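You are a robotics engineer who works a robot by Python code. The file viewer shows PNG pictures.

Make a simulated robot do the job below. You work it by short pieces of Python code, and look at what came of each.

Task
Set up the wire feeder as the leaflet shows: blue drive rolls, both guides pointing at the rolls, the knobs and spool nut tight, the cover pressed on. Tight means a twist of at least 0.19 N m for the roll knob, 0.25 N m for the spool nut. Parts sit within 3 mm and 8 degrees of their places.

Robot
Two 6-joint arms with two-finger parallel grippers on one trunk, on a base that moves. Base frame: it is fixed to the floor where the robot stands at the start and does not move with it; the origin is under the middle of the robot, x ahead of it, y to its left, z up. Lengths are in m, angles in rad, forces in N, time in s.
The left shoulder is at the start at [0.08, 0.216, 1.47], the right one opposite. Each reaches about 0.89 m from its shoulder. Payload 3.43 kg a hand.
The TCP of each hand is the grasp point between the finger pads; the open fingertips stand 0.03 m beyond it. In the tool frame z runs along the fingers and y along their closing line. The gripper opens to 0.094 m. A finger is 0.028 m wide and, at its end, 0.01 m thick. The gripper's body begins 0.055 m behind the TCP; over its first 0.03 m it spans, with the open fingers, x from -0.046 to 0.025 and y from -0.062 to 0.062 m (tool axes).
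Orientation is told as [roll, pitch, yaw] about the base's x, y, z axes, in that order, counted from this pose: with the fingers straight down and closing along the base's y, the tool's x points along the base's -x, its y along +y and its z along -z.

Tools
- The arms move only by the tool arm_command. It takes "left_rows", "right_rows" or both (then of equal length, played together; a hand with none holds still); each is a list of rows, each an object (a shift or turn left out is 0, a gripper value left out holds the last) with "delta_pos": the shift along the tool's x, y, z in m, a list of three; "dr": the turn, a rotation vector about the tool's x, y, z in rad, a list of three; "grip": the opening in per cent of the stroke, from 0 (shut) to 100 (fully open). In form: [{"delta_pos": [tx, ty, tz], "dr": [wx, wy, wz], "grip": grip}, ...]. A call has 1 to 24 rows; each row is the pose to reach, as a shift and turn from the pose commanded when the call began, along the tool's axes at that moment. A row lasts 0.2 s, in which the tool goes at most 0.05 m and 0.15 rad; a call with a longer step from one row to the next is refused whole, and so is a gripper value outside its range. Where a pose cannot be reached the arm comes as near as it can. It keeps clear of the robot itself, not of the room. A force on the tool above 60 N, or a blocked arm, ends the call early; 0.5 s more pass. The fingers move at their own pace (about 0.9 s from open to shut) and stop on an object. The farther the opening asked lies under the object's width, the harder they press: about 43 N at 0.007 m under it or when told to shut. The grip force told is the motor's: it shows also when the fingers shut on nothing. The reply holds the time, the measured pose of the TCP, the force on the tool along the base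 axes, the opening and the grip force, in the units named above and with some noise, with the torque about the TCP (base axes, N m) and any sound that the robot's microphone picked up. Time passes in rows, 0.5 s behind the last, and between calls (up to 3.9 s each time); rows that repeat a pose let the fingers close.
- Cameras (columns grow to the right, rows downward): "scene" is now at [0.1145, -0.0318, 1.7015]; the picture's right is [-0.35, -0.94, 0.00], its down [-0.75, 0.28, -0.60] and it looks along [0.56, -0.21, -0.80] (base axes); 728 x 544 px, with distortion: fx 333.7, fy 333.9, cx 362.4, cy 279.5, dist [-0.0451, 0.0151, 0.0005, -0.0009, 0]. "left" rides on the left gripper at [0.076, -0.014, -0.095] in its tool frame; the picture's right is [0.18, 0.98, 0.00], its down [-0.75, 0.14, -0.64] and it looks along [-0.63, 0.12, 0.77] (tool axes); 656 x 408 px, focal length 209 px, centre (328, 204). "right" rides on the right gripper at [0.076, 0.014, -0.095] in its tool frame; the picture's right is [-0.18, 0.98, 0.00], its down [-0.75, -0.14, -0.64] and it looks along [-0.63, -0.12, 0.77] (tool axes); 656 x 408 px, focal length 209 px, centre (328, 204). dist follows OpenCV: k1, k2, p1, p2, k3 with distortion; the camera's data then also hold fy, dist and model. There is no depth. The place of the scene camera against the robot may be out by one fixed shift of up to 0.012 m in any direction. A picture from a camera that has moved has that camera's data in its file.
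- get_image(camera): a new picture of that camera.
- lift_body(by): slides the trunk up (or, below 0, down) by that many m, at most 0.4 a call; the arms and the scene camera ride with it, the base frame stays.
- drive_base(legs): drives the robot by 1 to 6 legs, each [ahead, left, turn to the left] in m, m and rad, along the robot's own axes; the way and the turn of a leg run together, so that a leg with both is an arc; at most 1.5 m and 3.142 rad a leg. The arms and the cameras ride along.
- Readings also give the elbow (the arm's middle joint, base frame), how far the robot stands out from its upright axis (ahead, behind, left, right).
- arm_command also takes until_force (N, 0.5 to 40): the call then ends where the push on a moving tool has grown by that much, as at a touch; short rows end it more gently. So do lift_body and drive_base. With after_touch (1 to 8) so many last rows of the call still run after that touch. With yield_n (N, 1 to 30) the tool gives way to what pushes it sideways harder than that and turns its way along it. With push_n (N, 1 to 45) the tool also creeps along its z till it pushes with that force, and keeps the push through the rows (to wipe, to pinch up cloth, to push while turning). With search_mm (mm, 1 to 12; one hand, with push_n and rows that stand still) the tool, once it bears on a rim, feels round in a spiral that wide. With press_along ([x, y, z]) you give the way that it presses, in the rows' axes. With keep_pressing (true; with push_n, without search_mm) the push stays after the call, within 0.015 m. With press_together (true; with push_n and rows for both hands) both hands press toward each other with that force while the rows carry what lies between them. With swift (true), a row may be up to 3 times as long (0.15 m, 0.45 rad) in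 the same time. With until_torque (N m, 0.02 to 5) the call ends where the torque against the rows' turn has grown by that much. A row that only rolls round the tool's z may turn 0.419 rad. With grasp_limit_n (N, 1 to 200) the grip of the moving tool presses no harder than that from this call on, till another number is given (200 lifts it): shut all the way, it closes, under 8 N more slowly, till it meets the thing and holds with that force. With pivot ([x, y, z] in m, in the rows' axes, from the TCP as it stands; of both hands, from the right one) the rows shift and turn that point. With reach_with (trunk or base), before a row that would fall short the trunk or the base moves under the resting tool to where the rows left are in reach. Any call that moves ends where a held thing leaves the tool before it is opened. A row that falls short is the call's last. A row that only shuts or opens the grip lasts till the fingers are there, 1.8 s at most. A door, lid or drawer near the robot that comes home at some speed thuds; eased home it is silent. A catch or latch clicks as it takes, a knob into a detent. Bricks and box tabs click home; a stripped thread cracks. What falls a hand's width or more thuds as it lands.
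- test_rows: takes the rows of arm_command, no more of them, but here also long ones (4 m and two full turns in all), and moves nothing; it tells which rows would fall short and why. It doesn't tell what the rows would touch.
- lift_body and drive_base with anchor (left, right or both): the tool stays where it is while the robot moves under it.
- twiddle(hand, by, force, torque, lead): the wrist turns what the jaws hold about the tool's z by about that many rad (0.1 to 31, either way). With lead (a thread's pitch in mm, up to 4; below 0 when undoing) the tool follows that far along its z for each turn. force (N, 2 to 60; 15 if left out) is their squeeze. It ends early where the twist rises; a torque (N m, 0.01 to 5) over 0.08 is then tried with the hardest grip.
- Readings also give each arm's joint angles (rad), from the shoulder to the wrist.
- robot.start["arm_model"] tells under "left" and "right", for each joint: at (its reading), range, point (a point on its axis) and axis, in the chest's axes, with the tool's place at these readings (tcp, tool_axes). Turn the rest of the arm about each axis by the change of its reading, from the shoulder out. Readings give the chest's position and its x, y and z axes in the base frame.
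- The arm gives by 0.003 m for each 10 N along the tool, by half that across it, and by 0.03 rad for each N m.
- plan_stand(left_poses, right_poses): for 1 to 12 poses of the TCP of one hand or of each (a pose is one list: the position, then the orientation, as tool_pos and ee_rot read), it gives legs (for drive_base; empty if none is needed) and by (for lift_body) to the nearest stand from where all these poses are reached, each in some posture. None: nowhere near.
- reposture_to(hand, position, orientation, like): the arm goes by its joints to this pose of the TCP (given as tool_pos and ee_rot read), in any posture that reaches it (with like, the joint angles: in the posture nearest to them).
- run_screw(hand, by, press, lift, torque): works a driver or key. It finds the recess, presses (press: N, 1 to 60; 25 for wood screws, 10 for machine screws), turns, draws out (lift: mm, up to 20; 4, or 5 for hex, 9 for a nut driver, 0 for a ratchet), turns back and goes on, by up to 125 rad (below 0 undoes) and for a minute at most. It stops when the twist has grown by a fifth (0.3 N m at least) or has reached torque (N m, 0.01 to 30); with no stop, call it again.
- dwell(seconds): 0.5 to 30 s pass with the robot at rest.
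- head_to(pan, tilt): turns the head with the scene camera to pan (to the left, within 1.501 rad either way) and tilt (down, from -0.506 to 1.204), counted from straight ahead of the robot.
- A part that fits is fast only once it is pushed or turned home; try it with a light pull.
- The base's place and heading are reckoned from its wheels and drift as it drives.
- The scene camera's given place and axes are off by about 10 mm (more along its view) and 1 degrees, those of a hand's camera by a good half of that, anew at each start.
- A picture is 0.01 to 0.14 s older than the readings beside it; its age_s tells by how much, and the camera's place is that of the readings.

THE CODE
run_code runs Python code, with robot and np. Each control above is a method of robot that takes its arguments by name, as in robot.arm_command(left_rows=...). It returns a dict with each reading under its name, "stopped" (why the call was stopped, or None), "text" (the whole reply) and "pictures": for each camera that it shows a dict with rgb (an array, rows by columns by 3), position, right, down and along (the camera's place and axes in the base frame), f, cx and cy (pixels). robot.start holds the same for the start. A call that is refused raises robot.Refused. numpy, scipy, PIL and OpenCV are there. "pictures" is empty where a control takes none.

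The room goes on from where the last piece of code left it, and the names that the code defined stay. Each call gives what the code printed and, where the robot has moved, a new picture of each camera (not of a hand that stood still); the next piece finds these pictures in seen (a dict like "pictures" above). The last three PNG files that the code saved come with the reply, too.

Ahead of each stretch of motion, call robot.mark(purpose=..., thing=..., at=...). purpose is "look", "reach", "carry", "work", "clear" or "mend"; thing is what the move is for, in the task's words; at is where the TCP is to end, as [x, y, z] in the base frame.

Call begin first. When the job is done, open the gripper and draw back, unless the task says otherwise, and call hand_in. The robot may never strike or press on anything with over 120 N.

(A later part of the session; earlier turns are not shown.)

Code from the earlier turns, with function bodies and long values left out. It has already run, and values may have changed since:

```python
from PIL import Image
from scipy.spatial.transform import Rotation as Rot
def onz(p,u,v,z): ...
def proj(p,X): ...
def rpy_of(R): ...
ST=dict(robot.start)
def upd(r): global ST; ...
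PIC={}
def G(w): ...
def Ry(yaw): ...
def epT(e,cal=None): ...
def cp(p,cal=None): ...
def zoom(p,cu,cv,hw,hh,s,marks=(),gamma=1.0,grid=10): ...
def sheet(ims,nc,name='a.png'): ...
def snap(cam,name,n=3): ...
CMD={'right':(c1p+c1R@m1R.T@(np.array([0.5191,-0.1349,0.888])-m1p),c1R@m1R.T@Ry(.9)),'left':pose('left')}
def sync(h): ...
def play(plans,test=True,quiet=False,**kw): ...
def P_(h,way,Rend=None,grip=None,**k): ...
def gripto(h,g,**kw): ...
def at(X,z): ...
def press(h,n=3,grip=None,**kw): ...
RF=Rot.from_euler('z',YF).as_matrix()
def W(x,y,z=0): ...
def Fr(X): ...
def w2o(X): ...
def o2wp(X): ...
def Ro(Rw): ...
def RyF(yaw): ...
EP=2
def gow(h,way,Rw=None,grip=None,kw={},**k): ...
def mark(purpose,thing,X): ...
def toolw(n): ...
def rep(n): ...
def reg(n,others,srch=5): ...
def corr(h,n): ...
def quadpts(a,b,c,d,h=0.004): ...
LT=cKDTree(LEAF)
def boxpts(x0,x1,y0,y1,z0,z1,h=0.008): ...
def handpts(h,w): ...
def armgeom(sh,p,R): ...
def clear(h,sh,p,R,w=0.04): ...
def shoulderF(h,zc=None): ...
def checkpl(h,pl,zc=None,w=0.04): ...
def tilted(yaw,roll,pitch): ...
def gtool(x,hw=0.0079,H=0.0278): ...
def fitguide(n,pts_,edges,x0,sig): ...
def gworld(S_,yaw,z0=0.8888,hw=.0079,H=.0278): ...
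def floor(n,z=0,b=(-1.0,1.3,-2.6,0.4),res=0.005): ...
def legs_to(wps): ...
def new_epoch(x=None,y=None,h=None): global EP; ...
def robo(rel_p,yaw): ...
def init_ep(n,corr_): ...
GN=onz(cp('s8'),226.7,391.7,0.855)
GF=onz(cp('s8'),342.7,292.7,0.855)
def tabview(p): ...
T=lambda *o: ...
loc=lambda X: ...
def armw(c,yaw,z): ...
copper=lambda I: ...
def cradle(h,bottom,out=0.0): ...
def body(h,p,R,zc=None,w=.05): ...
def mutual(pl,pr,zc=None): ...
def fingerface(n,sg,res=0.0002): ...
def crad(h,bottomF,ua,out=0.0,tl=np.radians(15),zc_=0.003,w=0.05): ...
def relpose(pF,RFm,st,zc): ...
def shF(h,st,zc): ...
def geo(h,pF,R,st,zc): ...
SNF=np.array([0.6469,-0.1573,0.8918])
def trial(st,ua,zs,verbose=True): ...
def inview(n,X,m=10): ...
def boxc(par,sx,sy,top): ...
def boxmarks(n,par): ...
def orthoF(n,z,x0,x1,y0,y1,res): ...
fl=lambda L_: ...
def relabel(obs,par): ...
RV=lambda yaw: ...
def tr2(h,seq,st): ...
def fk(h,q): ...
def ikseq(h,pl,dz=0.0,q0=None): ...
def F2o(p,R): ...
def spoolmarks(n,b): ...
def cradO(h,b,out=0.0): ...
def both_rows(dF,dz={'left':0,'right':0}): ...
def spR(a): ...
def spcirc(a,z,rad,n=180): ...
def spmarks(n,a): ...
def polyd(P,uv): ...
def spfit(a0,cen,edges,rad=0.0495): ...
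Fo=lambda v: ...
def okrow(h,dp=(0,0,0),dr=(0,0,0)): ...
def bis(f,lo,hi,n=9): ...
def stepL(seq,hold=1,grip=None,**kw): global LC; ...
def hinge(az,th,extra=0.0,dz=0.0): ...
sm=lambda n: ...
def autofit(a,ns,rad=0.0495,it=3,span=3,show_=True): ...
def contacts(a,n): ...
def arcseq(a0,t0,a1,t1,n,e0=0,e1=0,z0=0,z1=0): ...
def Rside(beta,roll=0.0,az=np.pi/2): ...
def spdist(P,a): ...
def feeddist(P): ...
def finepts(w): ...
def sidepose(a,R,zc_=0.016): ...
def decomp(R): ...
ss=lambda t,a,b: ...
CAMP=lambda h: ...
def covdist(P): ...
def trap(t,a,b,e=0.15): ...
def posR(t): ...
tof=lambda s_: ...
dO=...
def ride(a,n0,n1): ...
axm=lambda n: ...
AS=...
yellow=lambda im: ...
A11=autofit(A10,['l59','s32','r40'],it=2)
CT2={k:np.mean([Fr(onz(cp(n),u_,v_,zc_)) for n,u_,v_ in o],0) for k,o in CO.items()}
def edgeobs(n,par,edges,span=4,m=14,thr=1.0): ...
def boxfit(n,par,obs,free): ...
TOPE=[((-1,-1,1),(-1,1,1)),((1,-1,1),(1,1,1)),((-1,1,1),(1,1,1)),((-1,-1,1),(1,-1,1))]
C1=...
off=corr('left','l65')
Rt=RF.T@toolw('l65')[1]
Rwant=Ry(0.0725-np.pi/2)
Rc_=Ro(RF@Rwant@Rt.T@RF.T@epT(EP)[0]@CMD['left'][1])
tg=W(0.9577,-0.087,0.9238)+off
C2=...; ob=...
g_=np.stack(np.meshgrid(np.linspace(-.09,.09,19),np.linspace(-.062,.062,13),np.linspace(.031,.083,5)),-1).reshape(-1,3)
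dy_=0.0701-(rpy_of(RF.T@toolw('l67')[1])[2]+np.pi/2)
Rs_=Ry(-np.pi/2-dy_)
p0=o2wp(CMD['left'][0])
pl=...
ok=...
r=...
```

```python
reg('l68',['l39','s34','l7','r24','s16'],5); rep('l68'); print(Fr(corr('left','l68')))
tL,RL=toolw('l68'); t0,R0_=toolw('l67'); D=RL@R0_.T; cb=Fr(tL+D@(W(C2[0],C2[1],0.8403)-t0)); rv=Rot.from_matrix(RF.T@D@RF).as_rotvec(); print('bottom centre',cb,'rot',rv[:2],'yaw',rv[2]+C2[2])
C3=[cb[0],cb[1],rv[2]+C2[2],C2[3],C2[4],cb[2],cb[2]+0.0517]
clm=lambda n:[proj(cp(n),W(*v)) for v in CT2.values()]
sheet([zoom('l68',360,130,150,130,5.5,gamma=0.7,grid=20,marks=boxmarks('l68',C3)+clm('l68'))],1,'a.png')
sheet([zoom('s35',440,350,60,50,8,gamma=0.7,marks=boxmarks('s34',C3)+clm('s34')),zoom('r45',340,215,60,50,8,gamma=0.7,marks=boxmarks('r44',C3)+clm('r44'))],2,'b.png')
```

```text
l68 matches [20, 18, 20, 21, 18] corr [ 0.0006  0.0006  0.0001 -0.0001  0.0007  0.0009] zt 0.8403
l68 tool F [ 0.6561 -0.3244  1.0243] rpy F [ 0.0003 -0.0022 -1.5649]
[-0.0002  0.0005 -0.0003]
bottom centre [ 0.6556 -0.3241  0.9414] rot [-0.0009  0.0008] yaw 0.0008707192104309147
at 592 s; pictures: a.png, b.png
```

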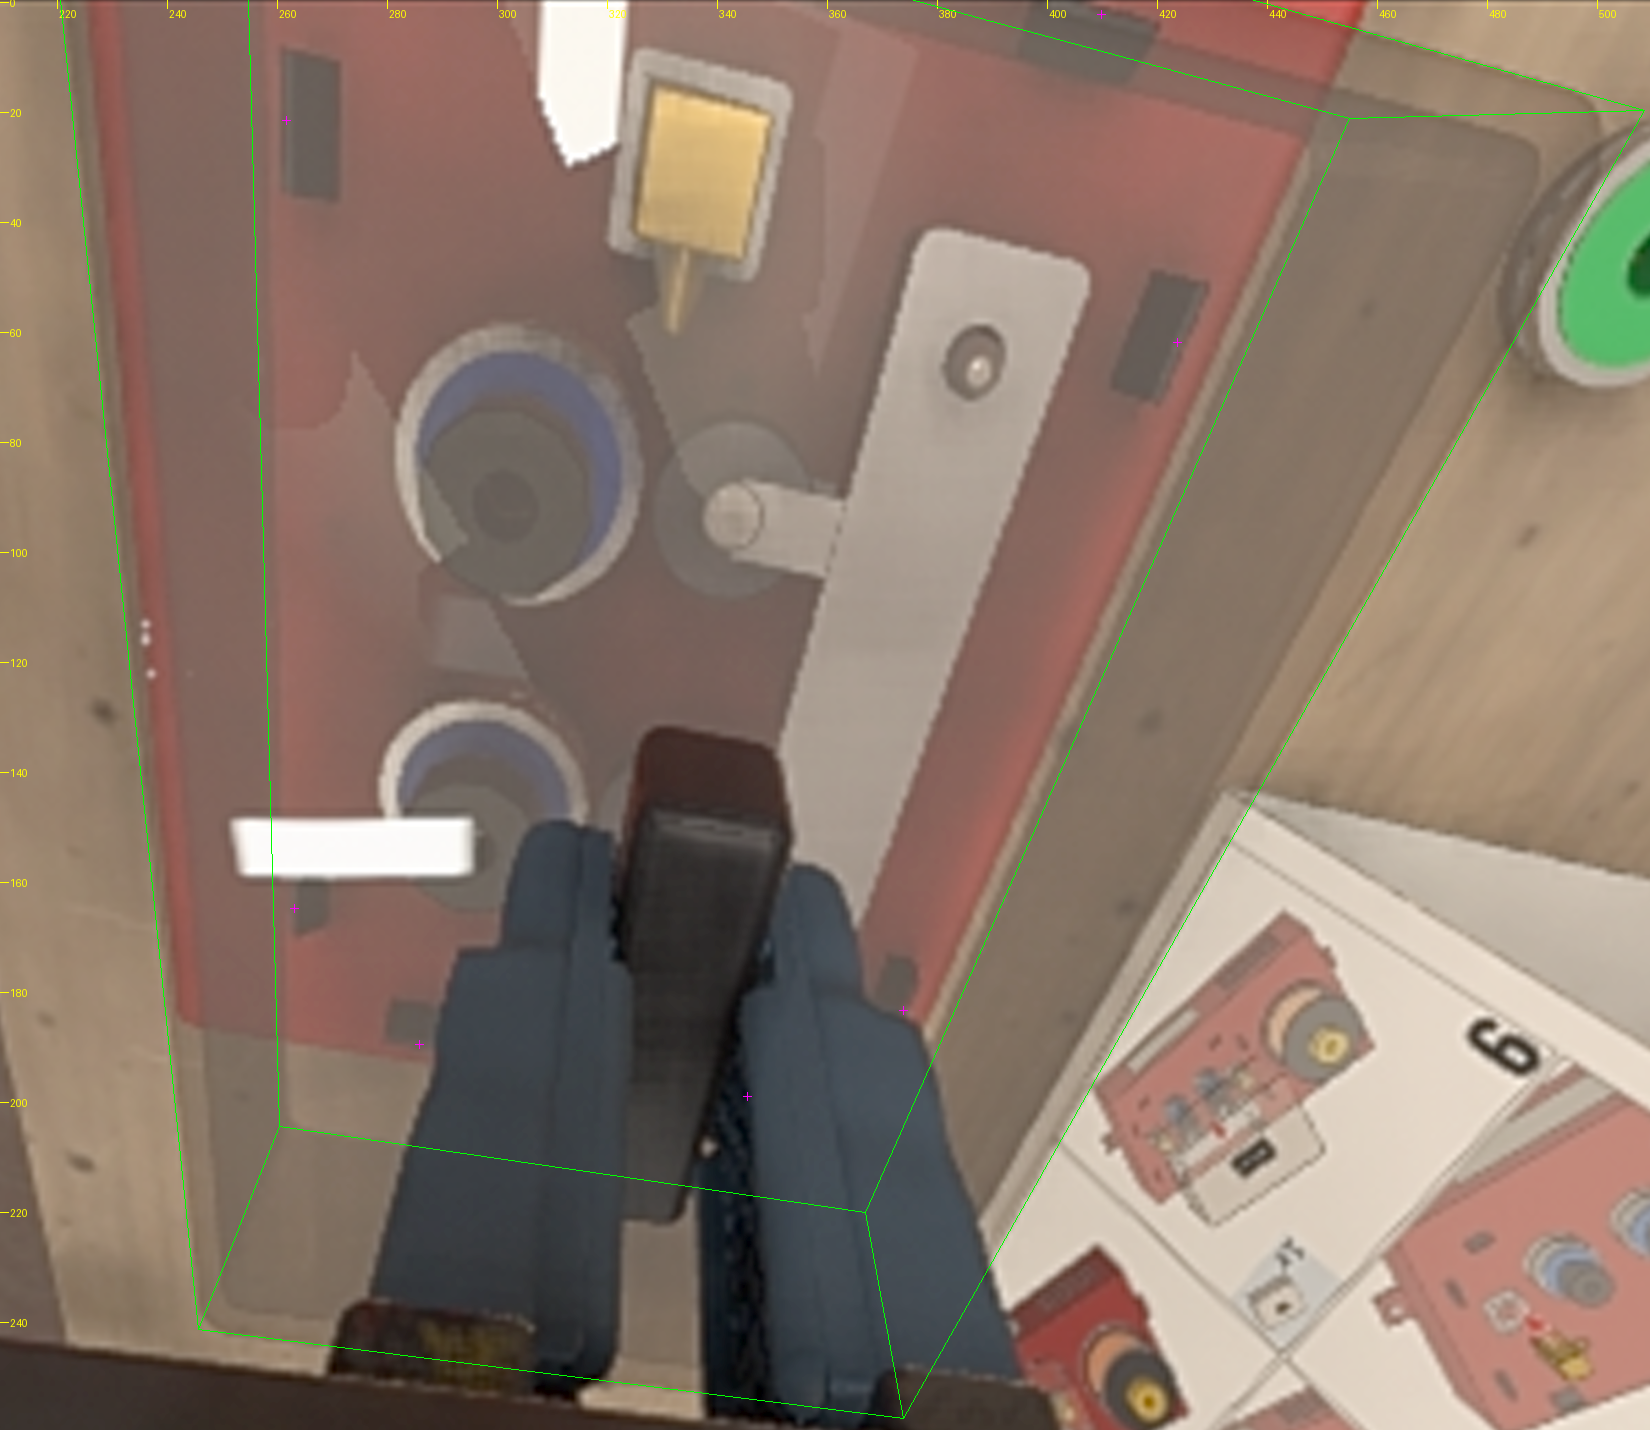

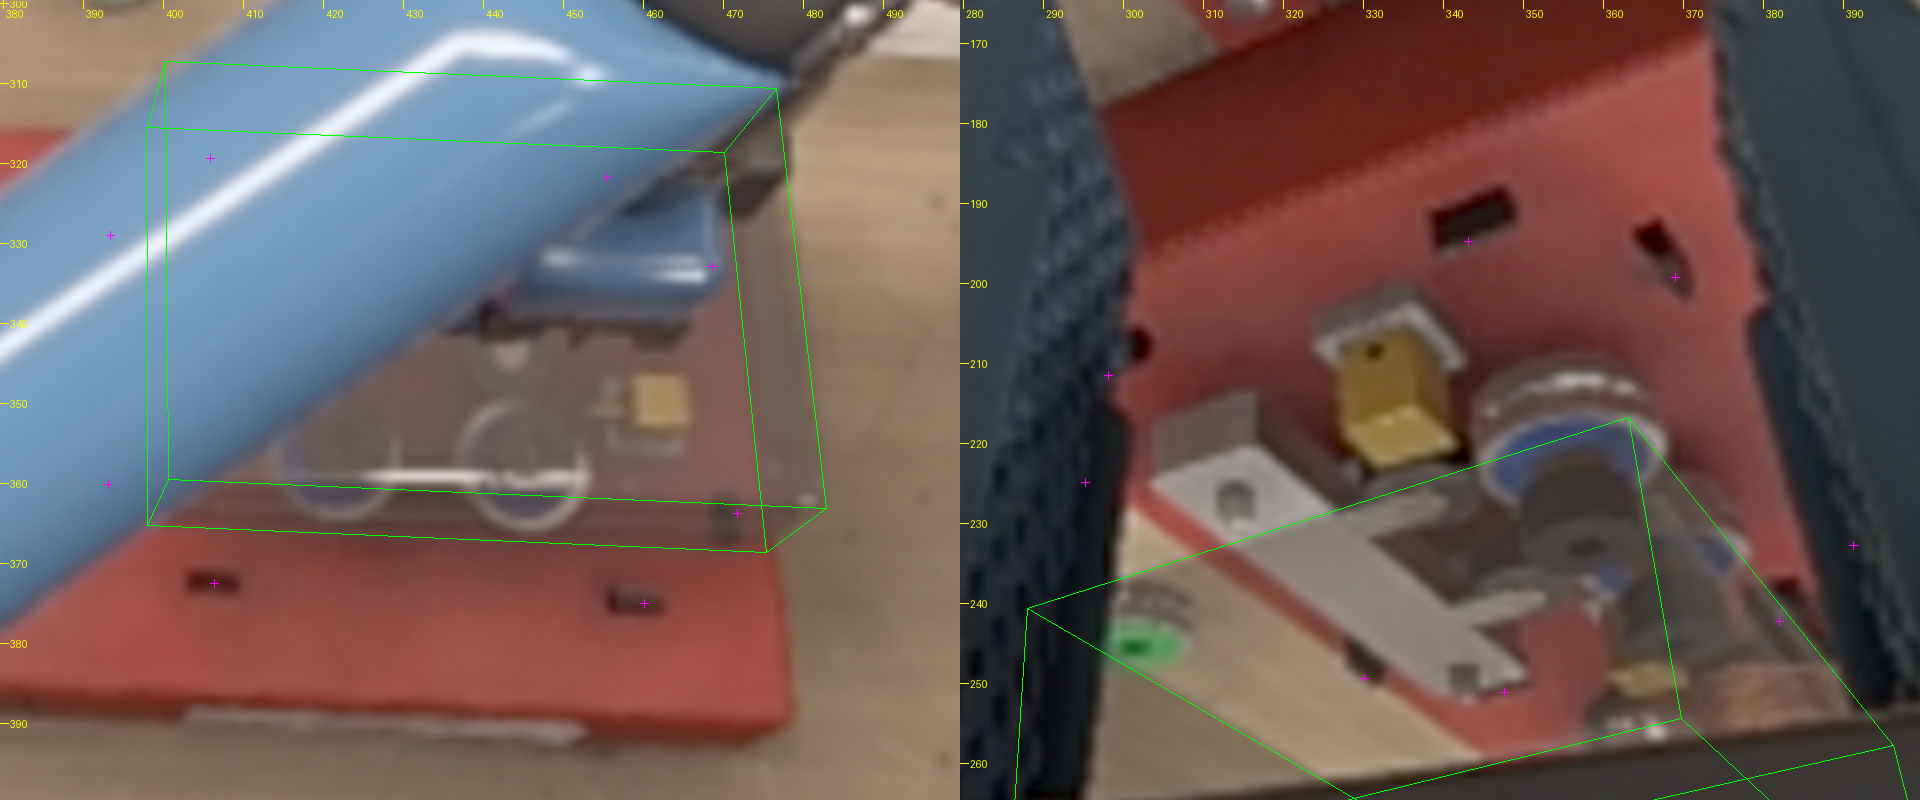

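```python
p0=CMD['left'][0]; R0c=CMD['left'][1]; z_h=ST['left_tool_pos'][2]
zs=np.r_[-0.002,np.arange(-0.0065,-0.044,-0.0048),-0.0445,-0.047,-0.049,-0.051,-0.053,-0.055]
r=play({'left':[(p0+dO([0.0001,0.0002,z]),R0c,None) for z in zs]},until_force=5)
print(Fo(r['left_contact_force']),'cover bottom z',r['left_tool_pos'][2]-z_h+0.9414)
snap('left','l69'); snap('right','r46')
```

```text
(resynced left)
t 595.7 stopped: stopped in row 15 (left hand): the force on the tool changed by as much as was asked; the commanded pose now lies on the row's line, as far along as the tool got
  left pos [0.5871, -0.498, 0.9728] rot [-0.002, -0.004, -1.841] F [0.9, 2.5, -4.3] T [-0.42, 0.04, -0.04] w 0.0155 grip 42.9 q [-0.665, 0.15, 0.0, 1.632, 0.003, -1.78, -0.572]
  base [0.2766, -0.2387, -0.604] chest [0.2781, -0.24, 1.5]
  > left joints allow a turn about the tool's z of: [2.443, -3.491]
  > heard: snap
[ 0.1876  2.6504 -4.3   ] cover bottom z 0.8908999999999999
at 596 s; pictures: scene, left
```

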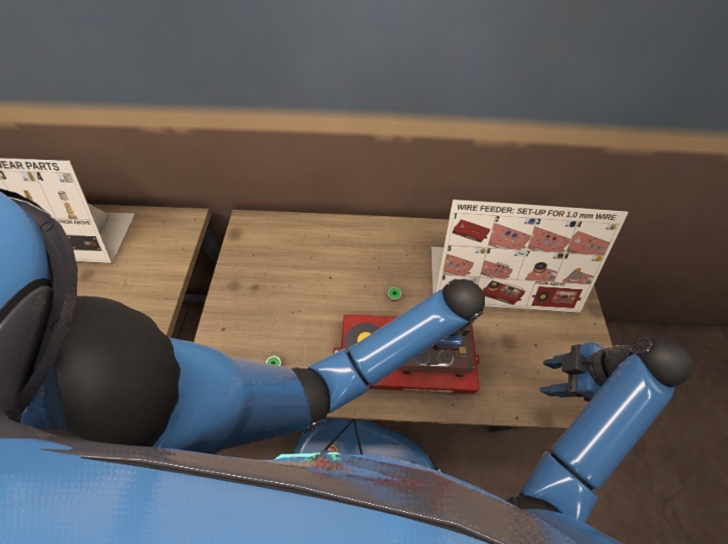

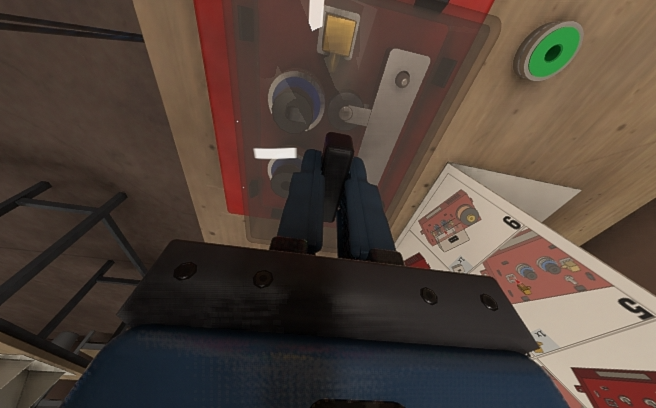

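```python
mark('work','cover',W(0.6557,-0.3238,0.973))
r=press('left',4,push_n=20)
print(Fo(r['left_contact_force']),Fo(r['left_ft_torque']),'cover bottom z',r['left_tool_pos'][2]-z_h+0.9414)
snap('left','l70'); snap('right','r47'); snap('scene','s36')
C4=[0.6557,-0.3238,0,0.124,0.18,0.8901,0.8901+0.0517]
sheet([zoom('s36',440,350,60,50,8,gamma=0.7),zoom('r47',340,205,60,50,8,gamma=0.7),zoom('s36',440,350,60,50,8,gamma=0.7,marks=boxmarks('s34',C4)),zoom('r47',340,205,60,50,8,gamma=0.7,marks=boxmarks('r44',C4))],2,'b.png')
```

```text
t 596.6 stopped: None
  left pos [0.5871, -0.498, 0.9728] rot [-0.002, -0.004, -1.841] F [0.9, 6.3, 19.2] T [0.53, 0.08, -0.02] w 0.0155 grip 43.3 q [-0.663, 0.155, 0.0, 1.621, 0.003, -1.777, -0.574]
  base [0.2766, -0.2386, -0.604] chest [0.2753, -0.2372, 1.5008]
  > left joints allow a turn about the tool's z of: [2.443, -3.491]
[-0.8439  6.3078 19.2   ] [ 0.4884  0.2209 -0.02  ] cover bottom z 0.8908999999999999
at 597 s; pictures: scene, b.png
```

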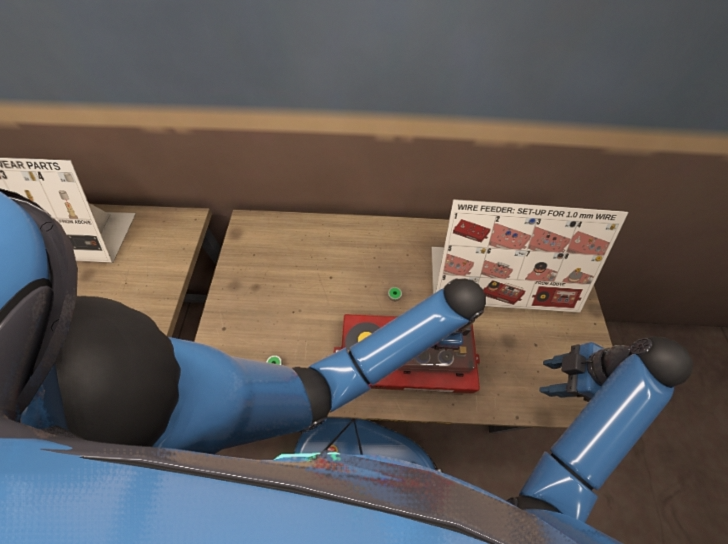

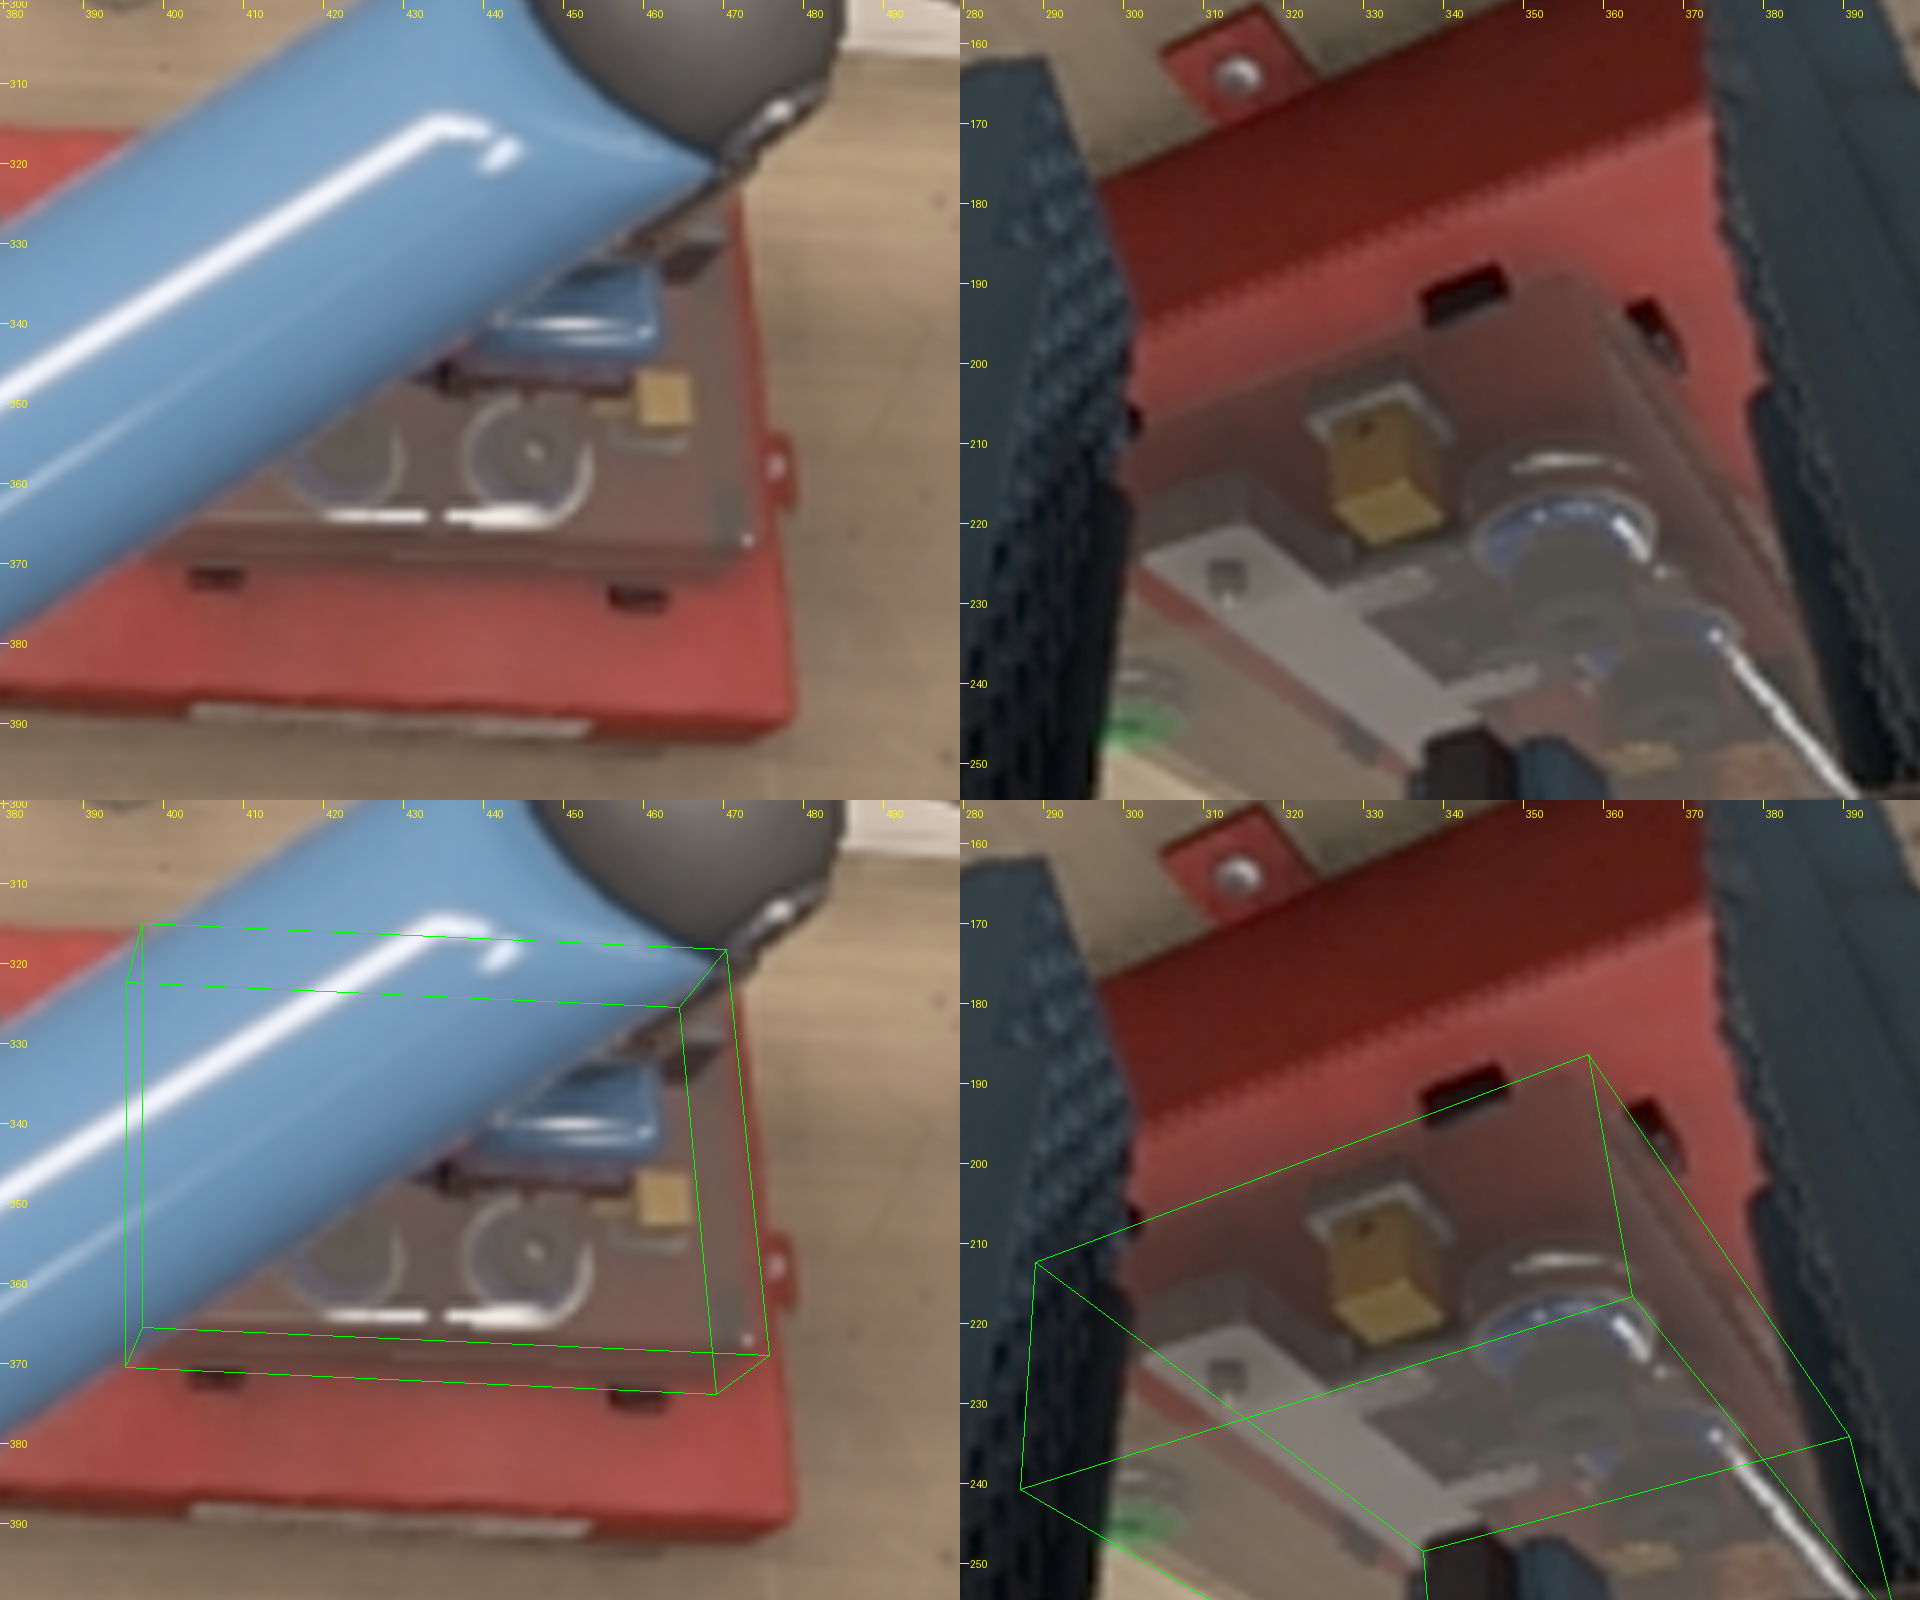

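```python
def upby(d,n=3):
    rows=[{'delta_pos':[0,0,-d*t]} for t in list(sm(n))+[1,1]]
    r=upd(robot.arm_command(left_rows=rows)); print(r['stopped'],Fo(r['left_contact_force']).round(1),r['left_tool_pos'],[l for l in r['text'].split('\n') if 'heard' in l]); return r
f0=r['left_contact_force'][2]; r=upby(0.006); f1=r['left_contact_force'][2]; k_=(f0-f1)/0.006; print('N/mm',k_/1e3)
if f1>-4.5: r=upby(min(0.006,(f1+5.5)/k_),2)
```

```text
None [-0.   3.7  4.4] [0.5871, -0.498, 0.9728] []
N/mm 2.4666666666666663
None [-0.3  3.1 -4. ] [0.5871, -0.498, 0.9728] []
at 599 s; pictures: scene
```

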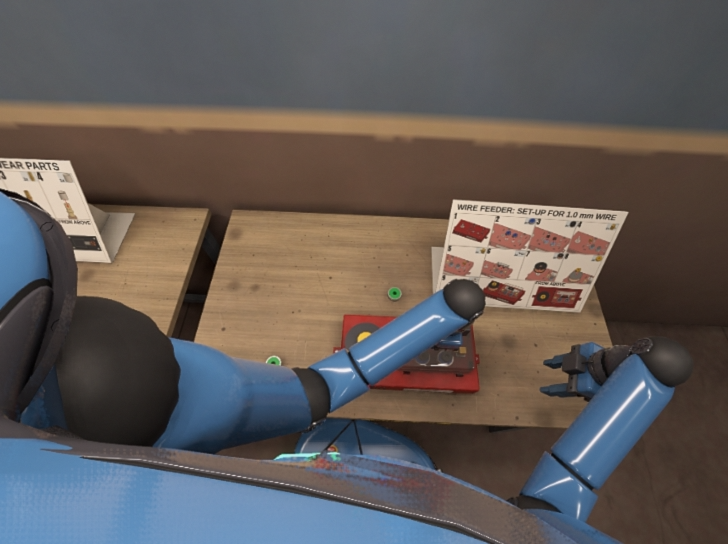

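```python
mark('clear','cover',W(0.73,0.03,1.015))
r=upd(robot.arm_command(left_rows=[{'delta_pos':[0,0,0],'grip':G(0.05)}])); print(r['left_width'],r['left_contact_force'],[l for l in r['text'].split('\n') if 'heard' in l])
snap('left','l71'); sync('left')
if r['left_width']>0.04:
    p0=o2wp(CMD['left'][0])
    r=gow('left',[at(p0,1.012),W(0.675,-0.24,1.025),W(0.73,0.03,1.015)],RyF(-np.pi/2),None,n=14)
snap('left','l72'); snap('scene','s37',6); snap('right','r48')
```

```text
0.0505 [0.1, -1.0, 0.4] []
t 603.8 stopped: None
  left pos [0.7539, -0.1756, 1.0122] rot [-0.003, 0.0, -1.843] F [0.0, 0.1, -0.2] T [0.0, 0.0, -0.01] w 0.0505 grip 0.2 q [0.372, -0.136, 0.0, 2.08, 0.003, -1.948, -1.611]
  base [0.2766, -0.2387, -0.604] chest [0.2773, -0.2389, 1.5009]
  > left joints allow a turn about the tool's z of: [1.396, -4.538]
at 604 s; pictures: scene, left
```

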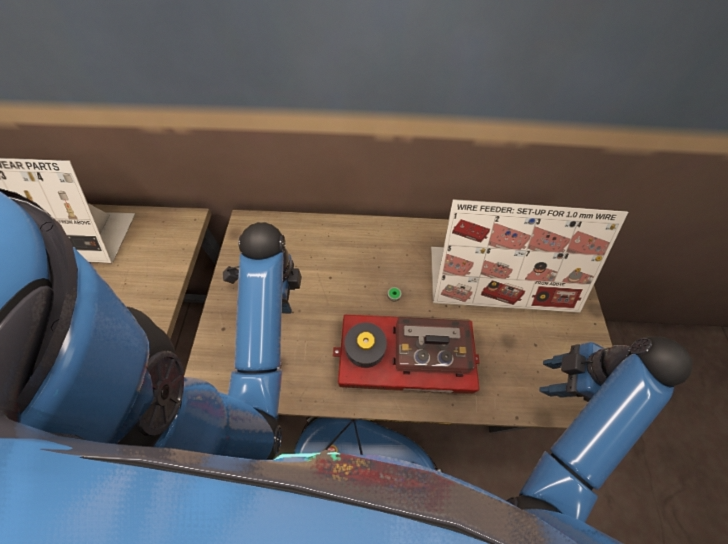

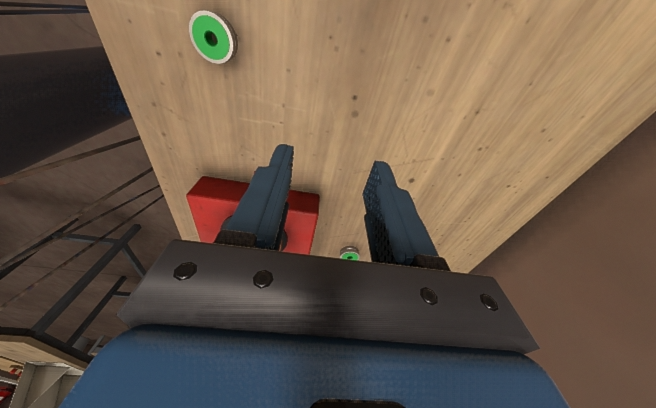

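```python
reg('s37',['s34','s32','s16'],5); reg('l72',['s34','l40','l41','l64'],6)
print('green near',Fr(onz(cp('l72'),210.5,38,GN[2])),Fr(GN),' far',Fr(onz(cp('s37'),394.7,293.3,GF[2])),Fr(GF))
Af=autofit(A11,['s37','l64'],it=2)
sheet([zoom('s37',410,352,85,55,9,gamma=0.8,grid=0)],1,'a.png')
a_=zoom('r48',110,160,110,110,4,gamma=0.9,grid=0).rotate(180); b_=zoom('l71',345,110,170,110,3,gamma=0.7,grid=0)
sheet([a_,b_],2,'b.png'); im=Image.open('b.png'); im.resize((im.size[0]*9//10,im.size[1]*9//10)).save('b.png')
d_=np.abs(PIC['s37']['rgb'].astype(float)-PIC['s34']['rgb'].astype(float)).mean(2); print('leaflet area change',d_[200:310,435:625].mean().round(1))
```

```text
s37 matches [73, 57, 74] corr [-0.      0.0003 -0.0004 -0.001  -0.0001  0.0003] zt 0.8403
l72 matches [19, 38, 51, 32] corr [-0.      0.0001  0.0003 -0.001   0.0007 -0.0002] zt 0.8403
green near [0.6046 0.0749 0.855 ] [0.6038 0.0735 0.855 ]  far [ 0.8179 -0.2354  0.855 ] [ 0.8175 -0.2342  0.855 ]
spool [ 0.647  -0.1576  0.8941  0.0012 -0.0119] tilt 0.7 az 6 n 79 med 0.19
leaflet area change 1.3
at 604 s; pictures: a.png, b.png
```

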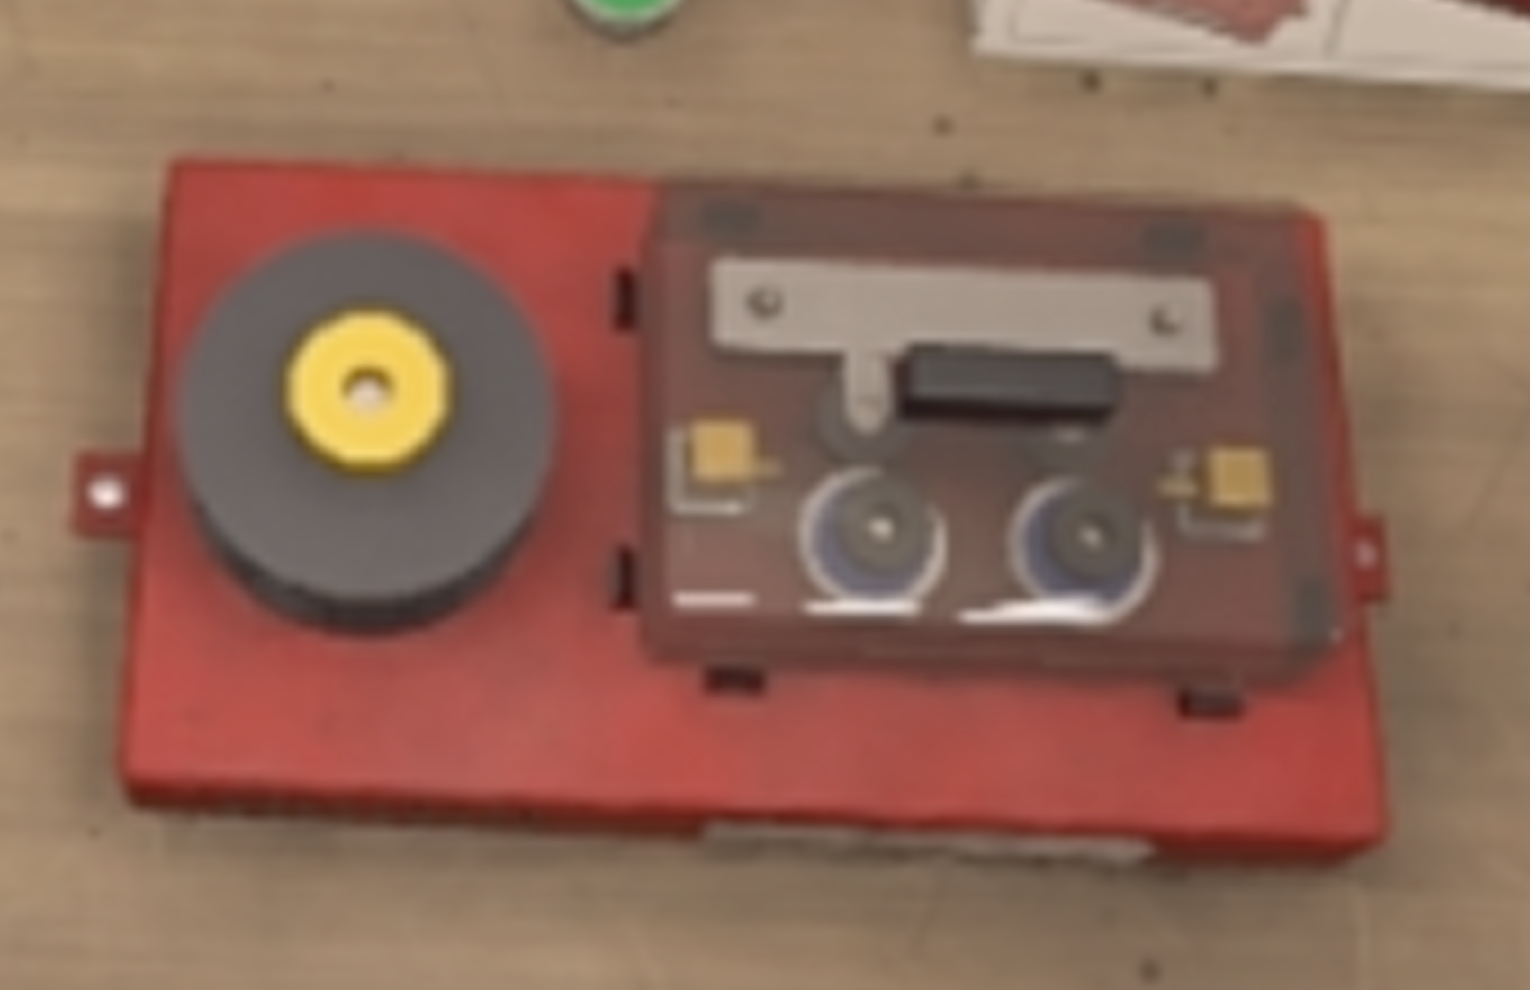

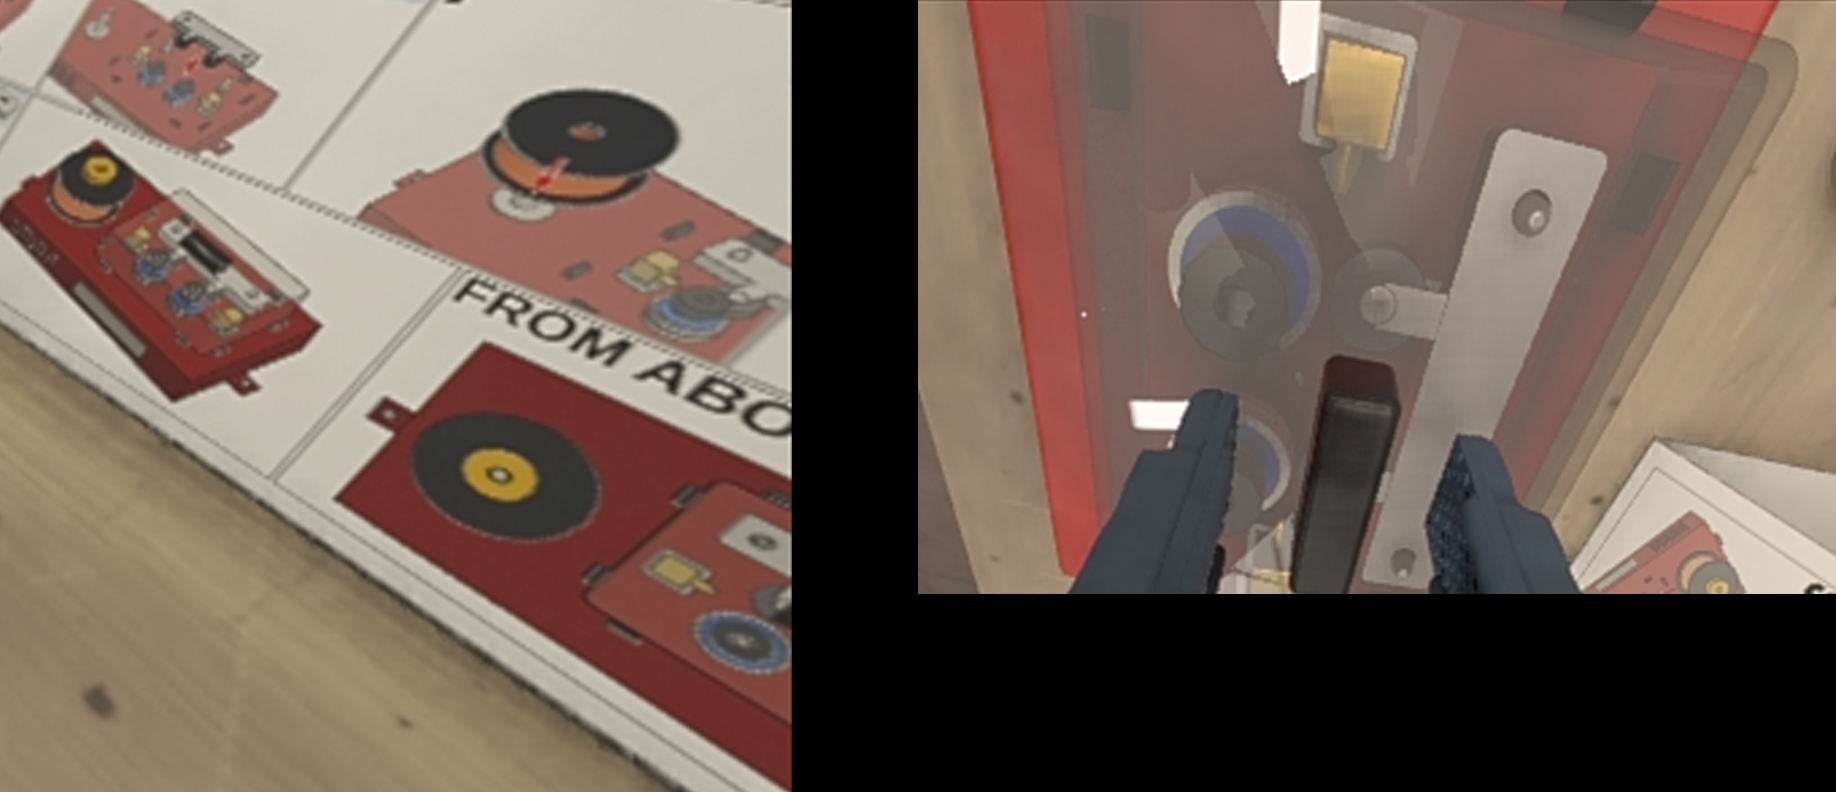

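Request:
hand_in()

```text
Handed in.
```

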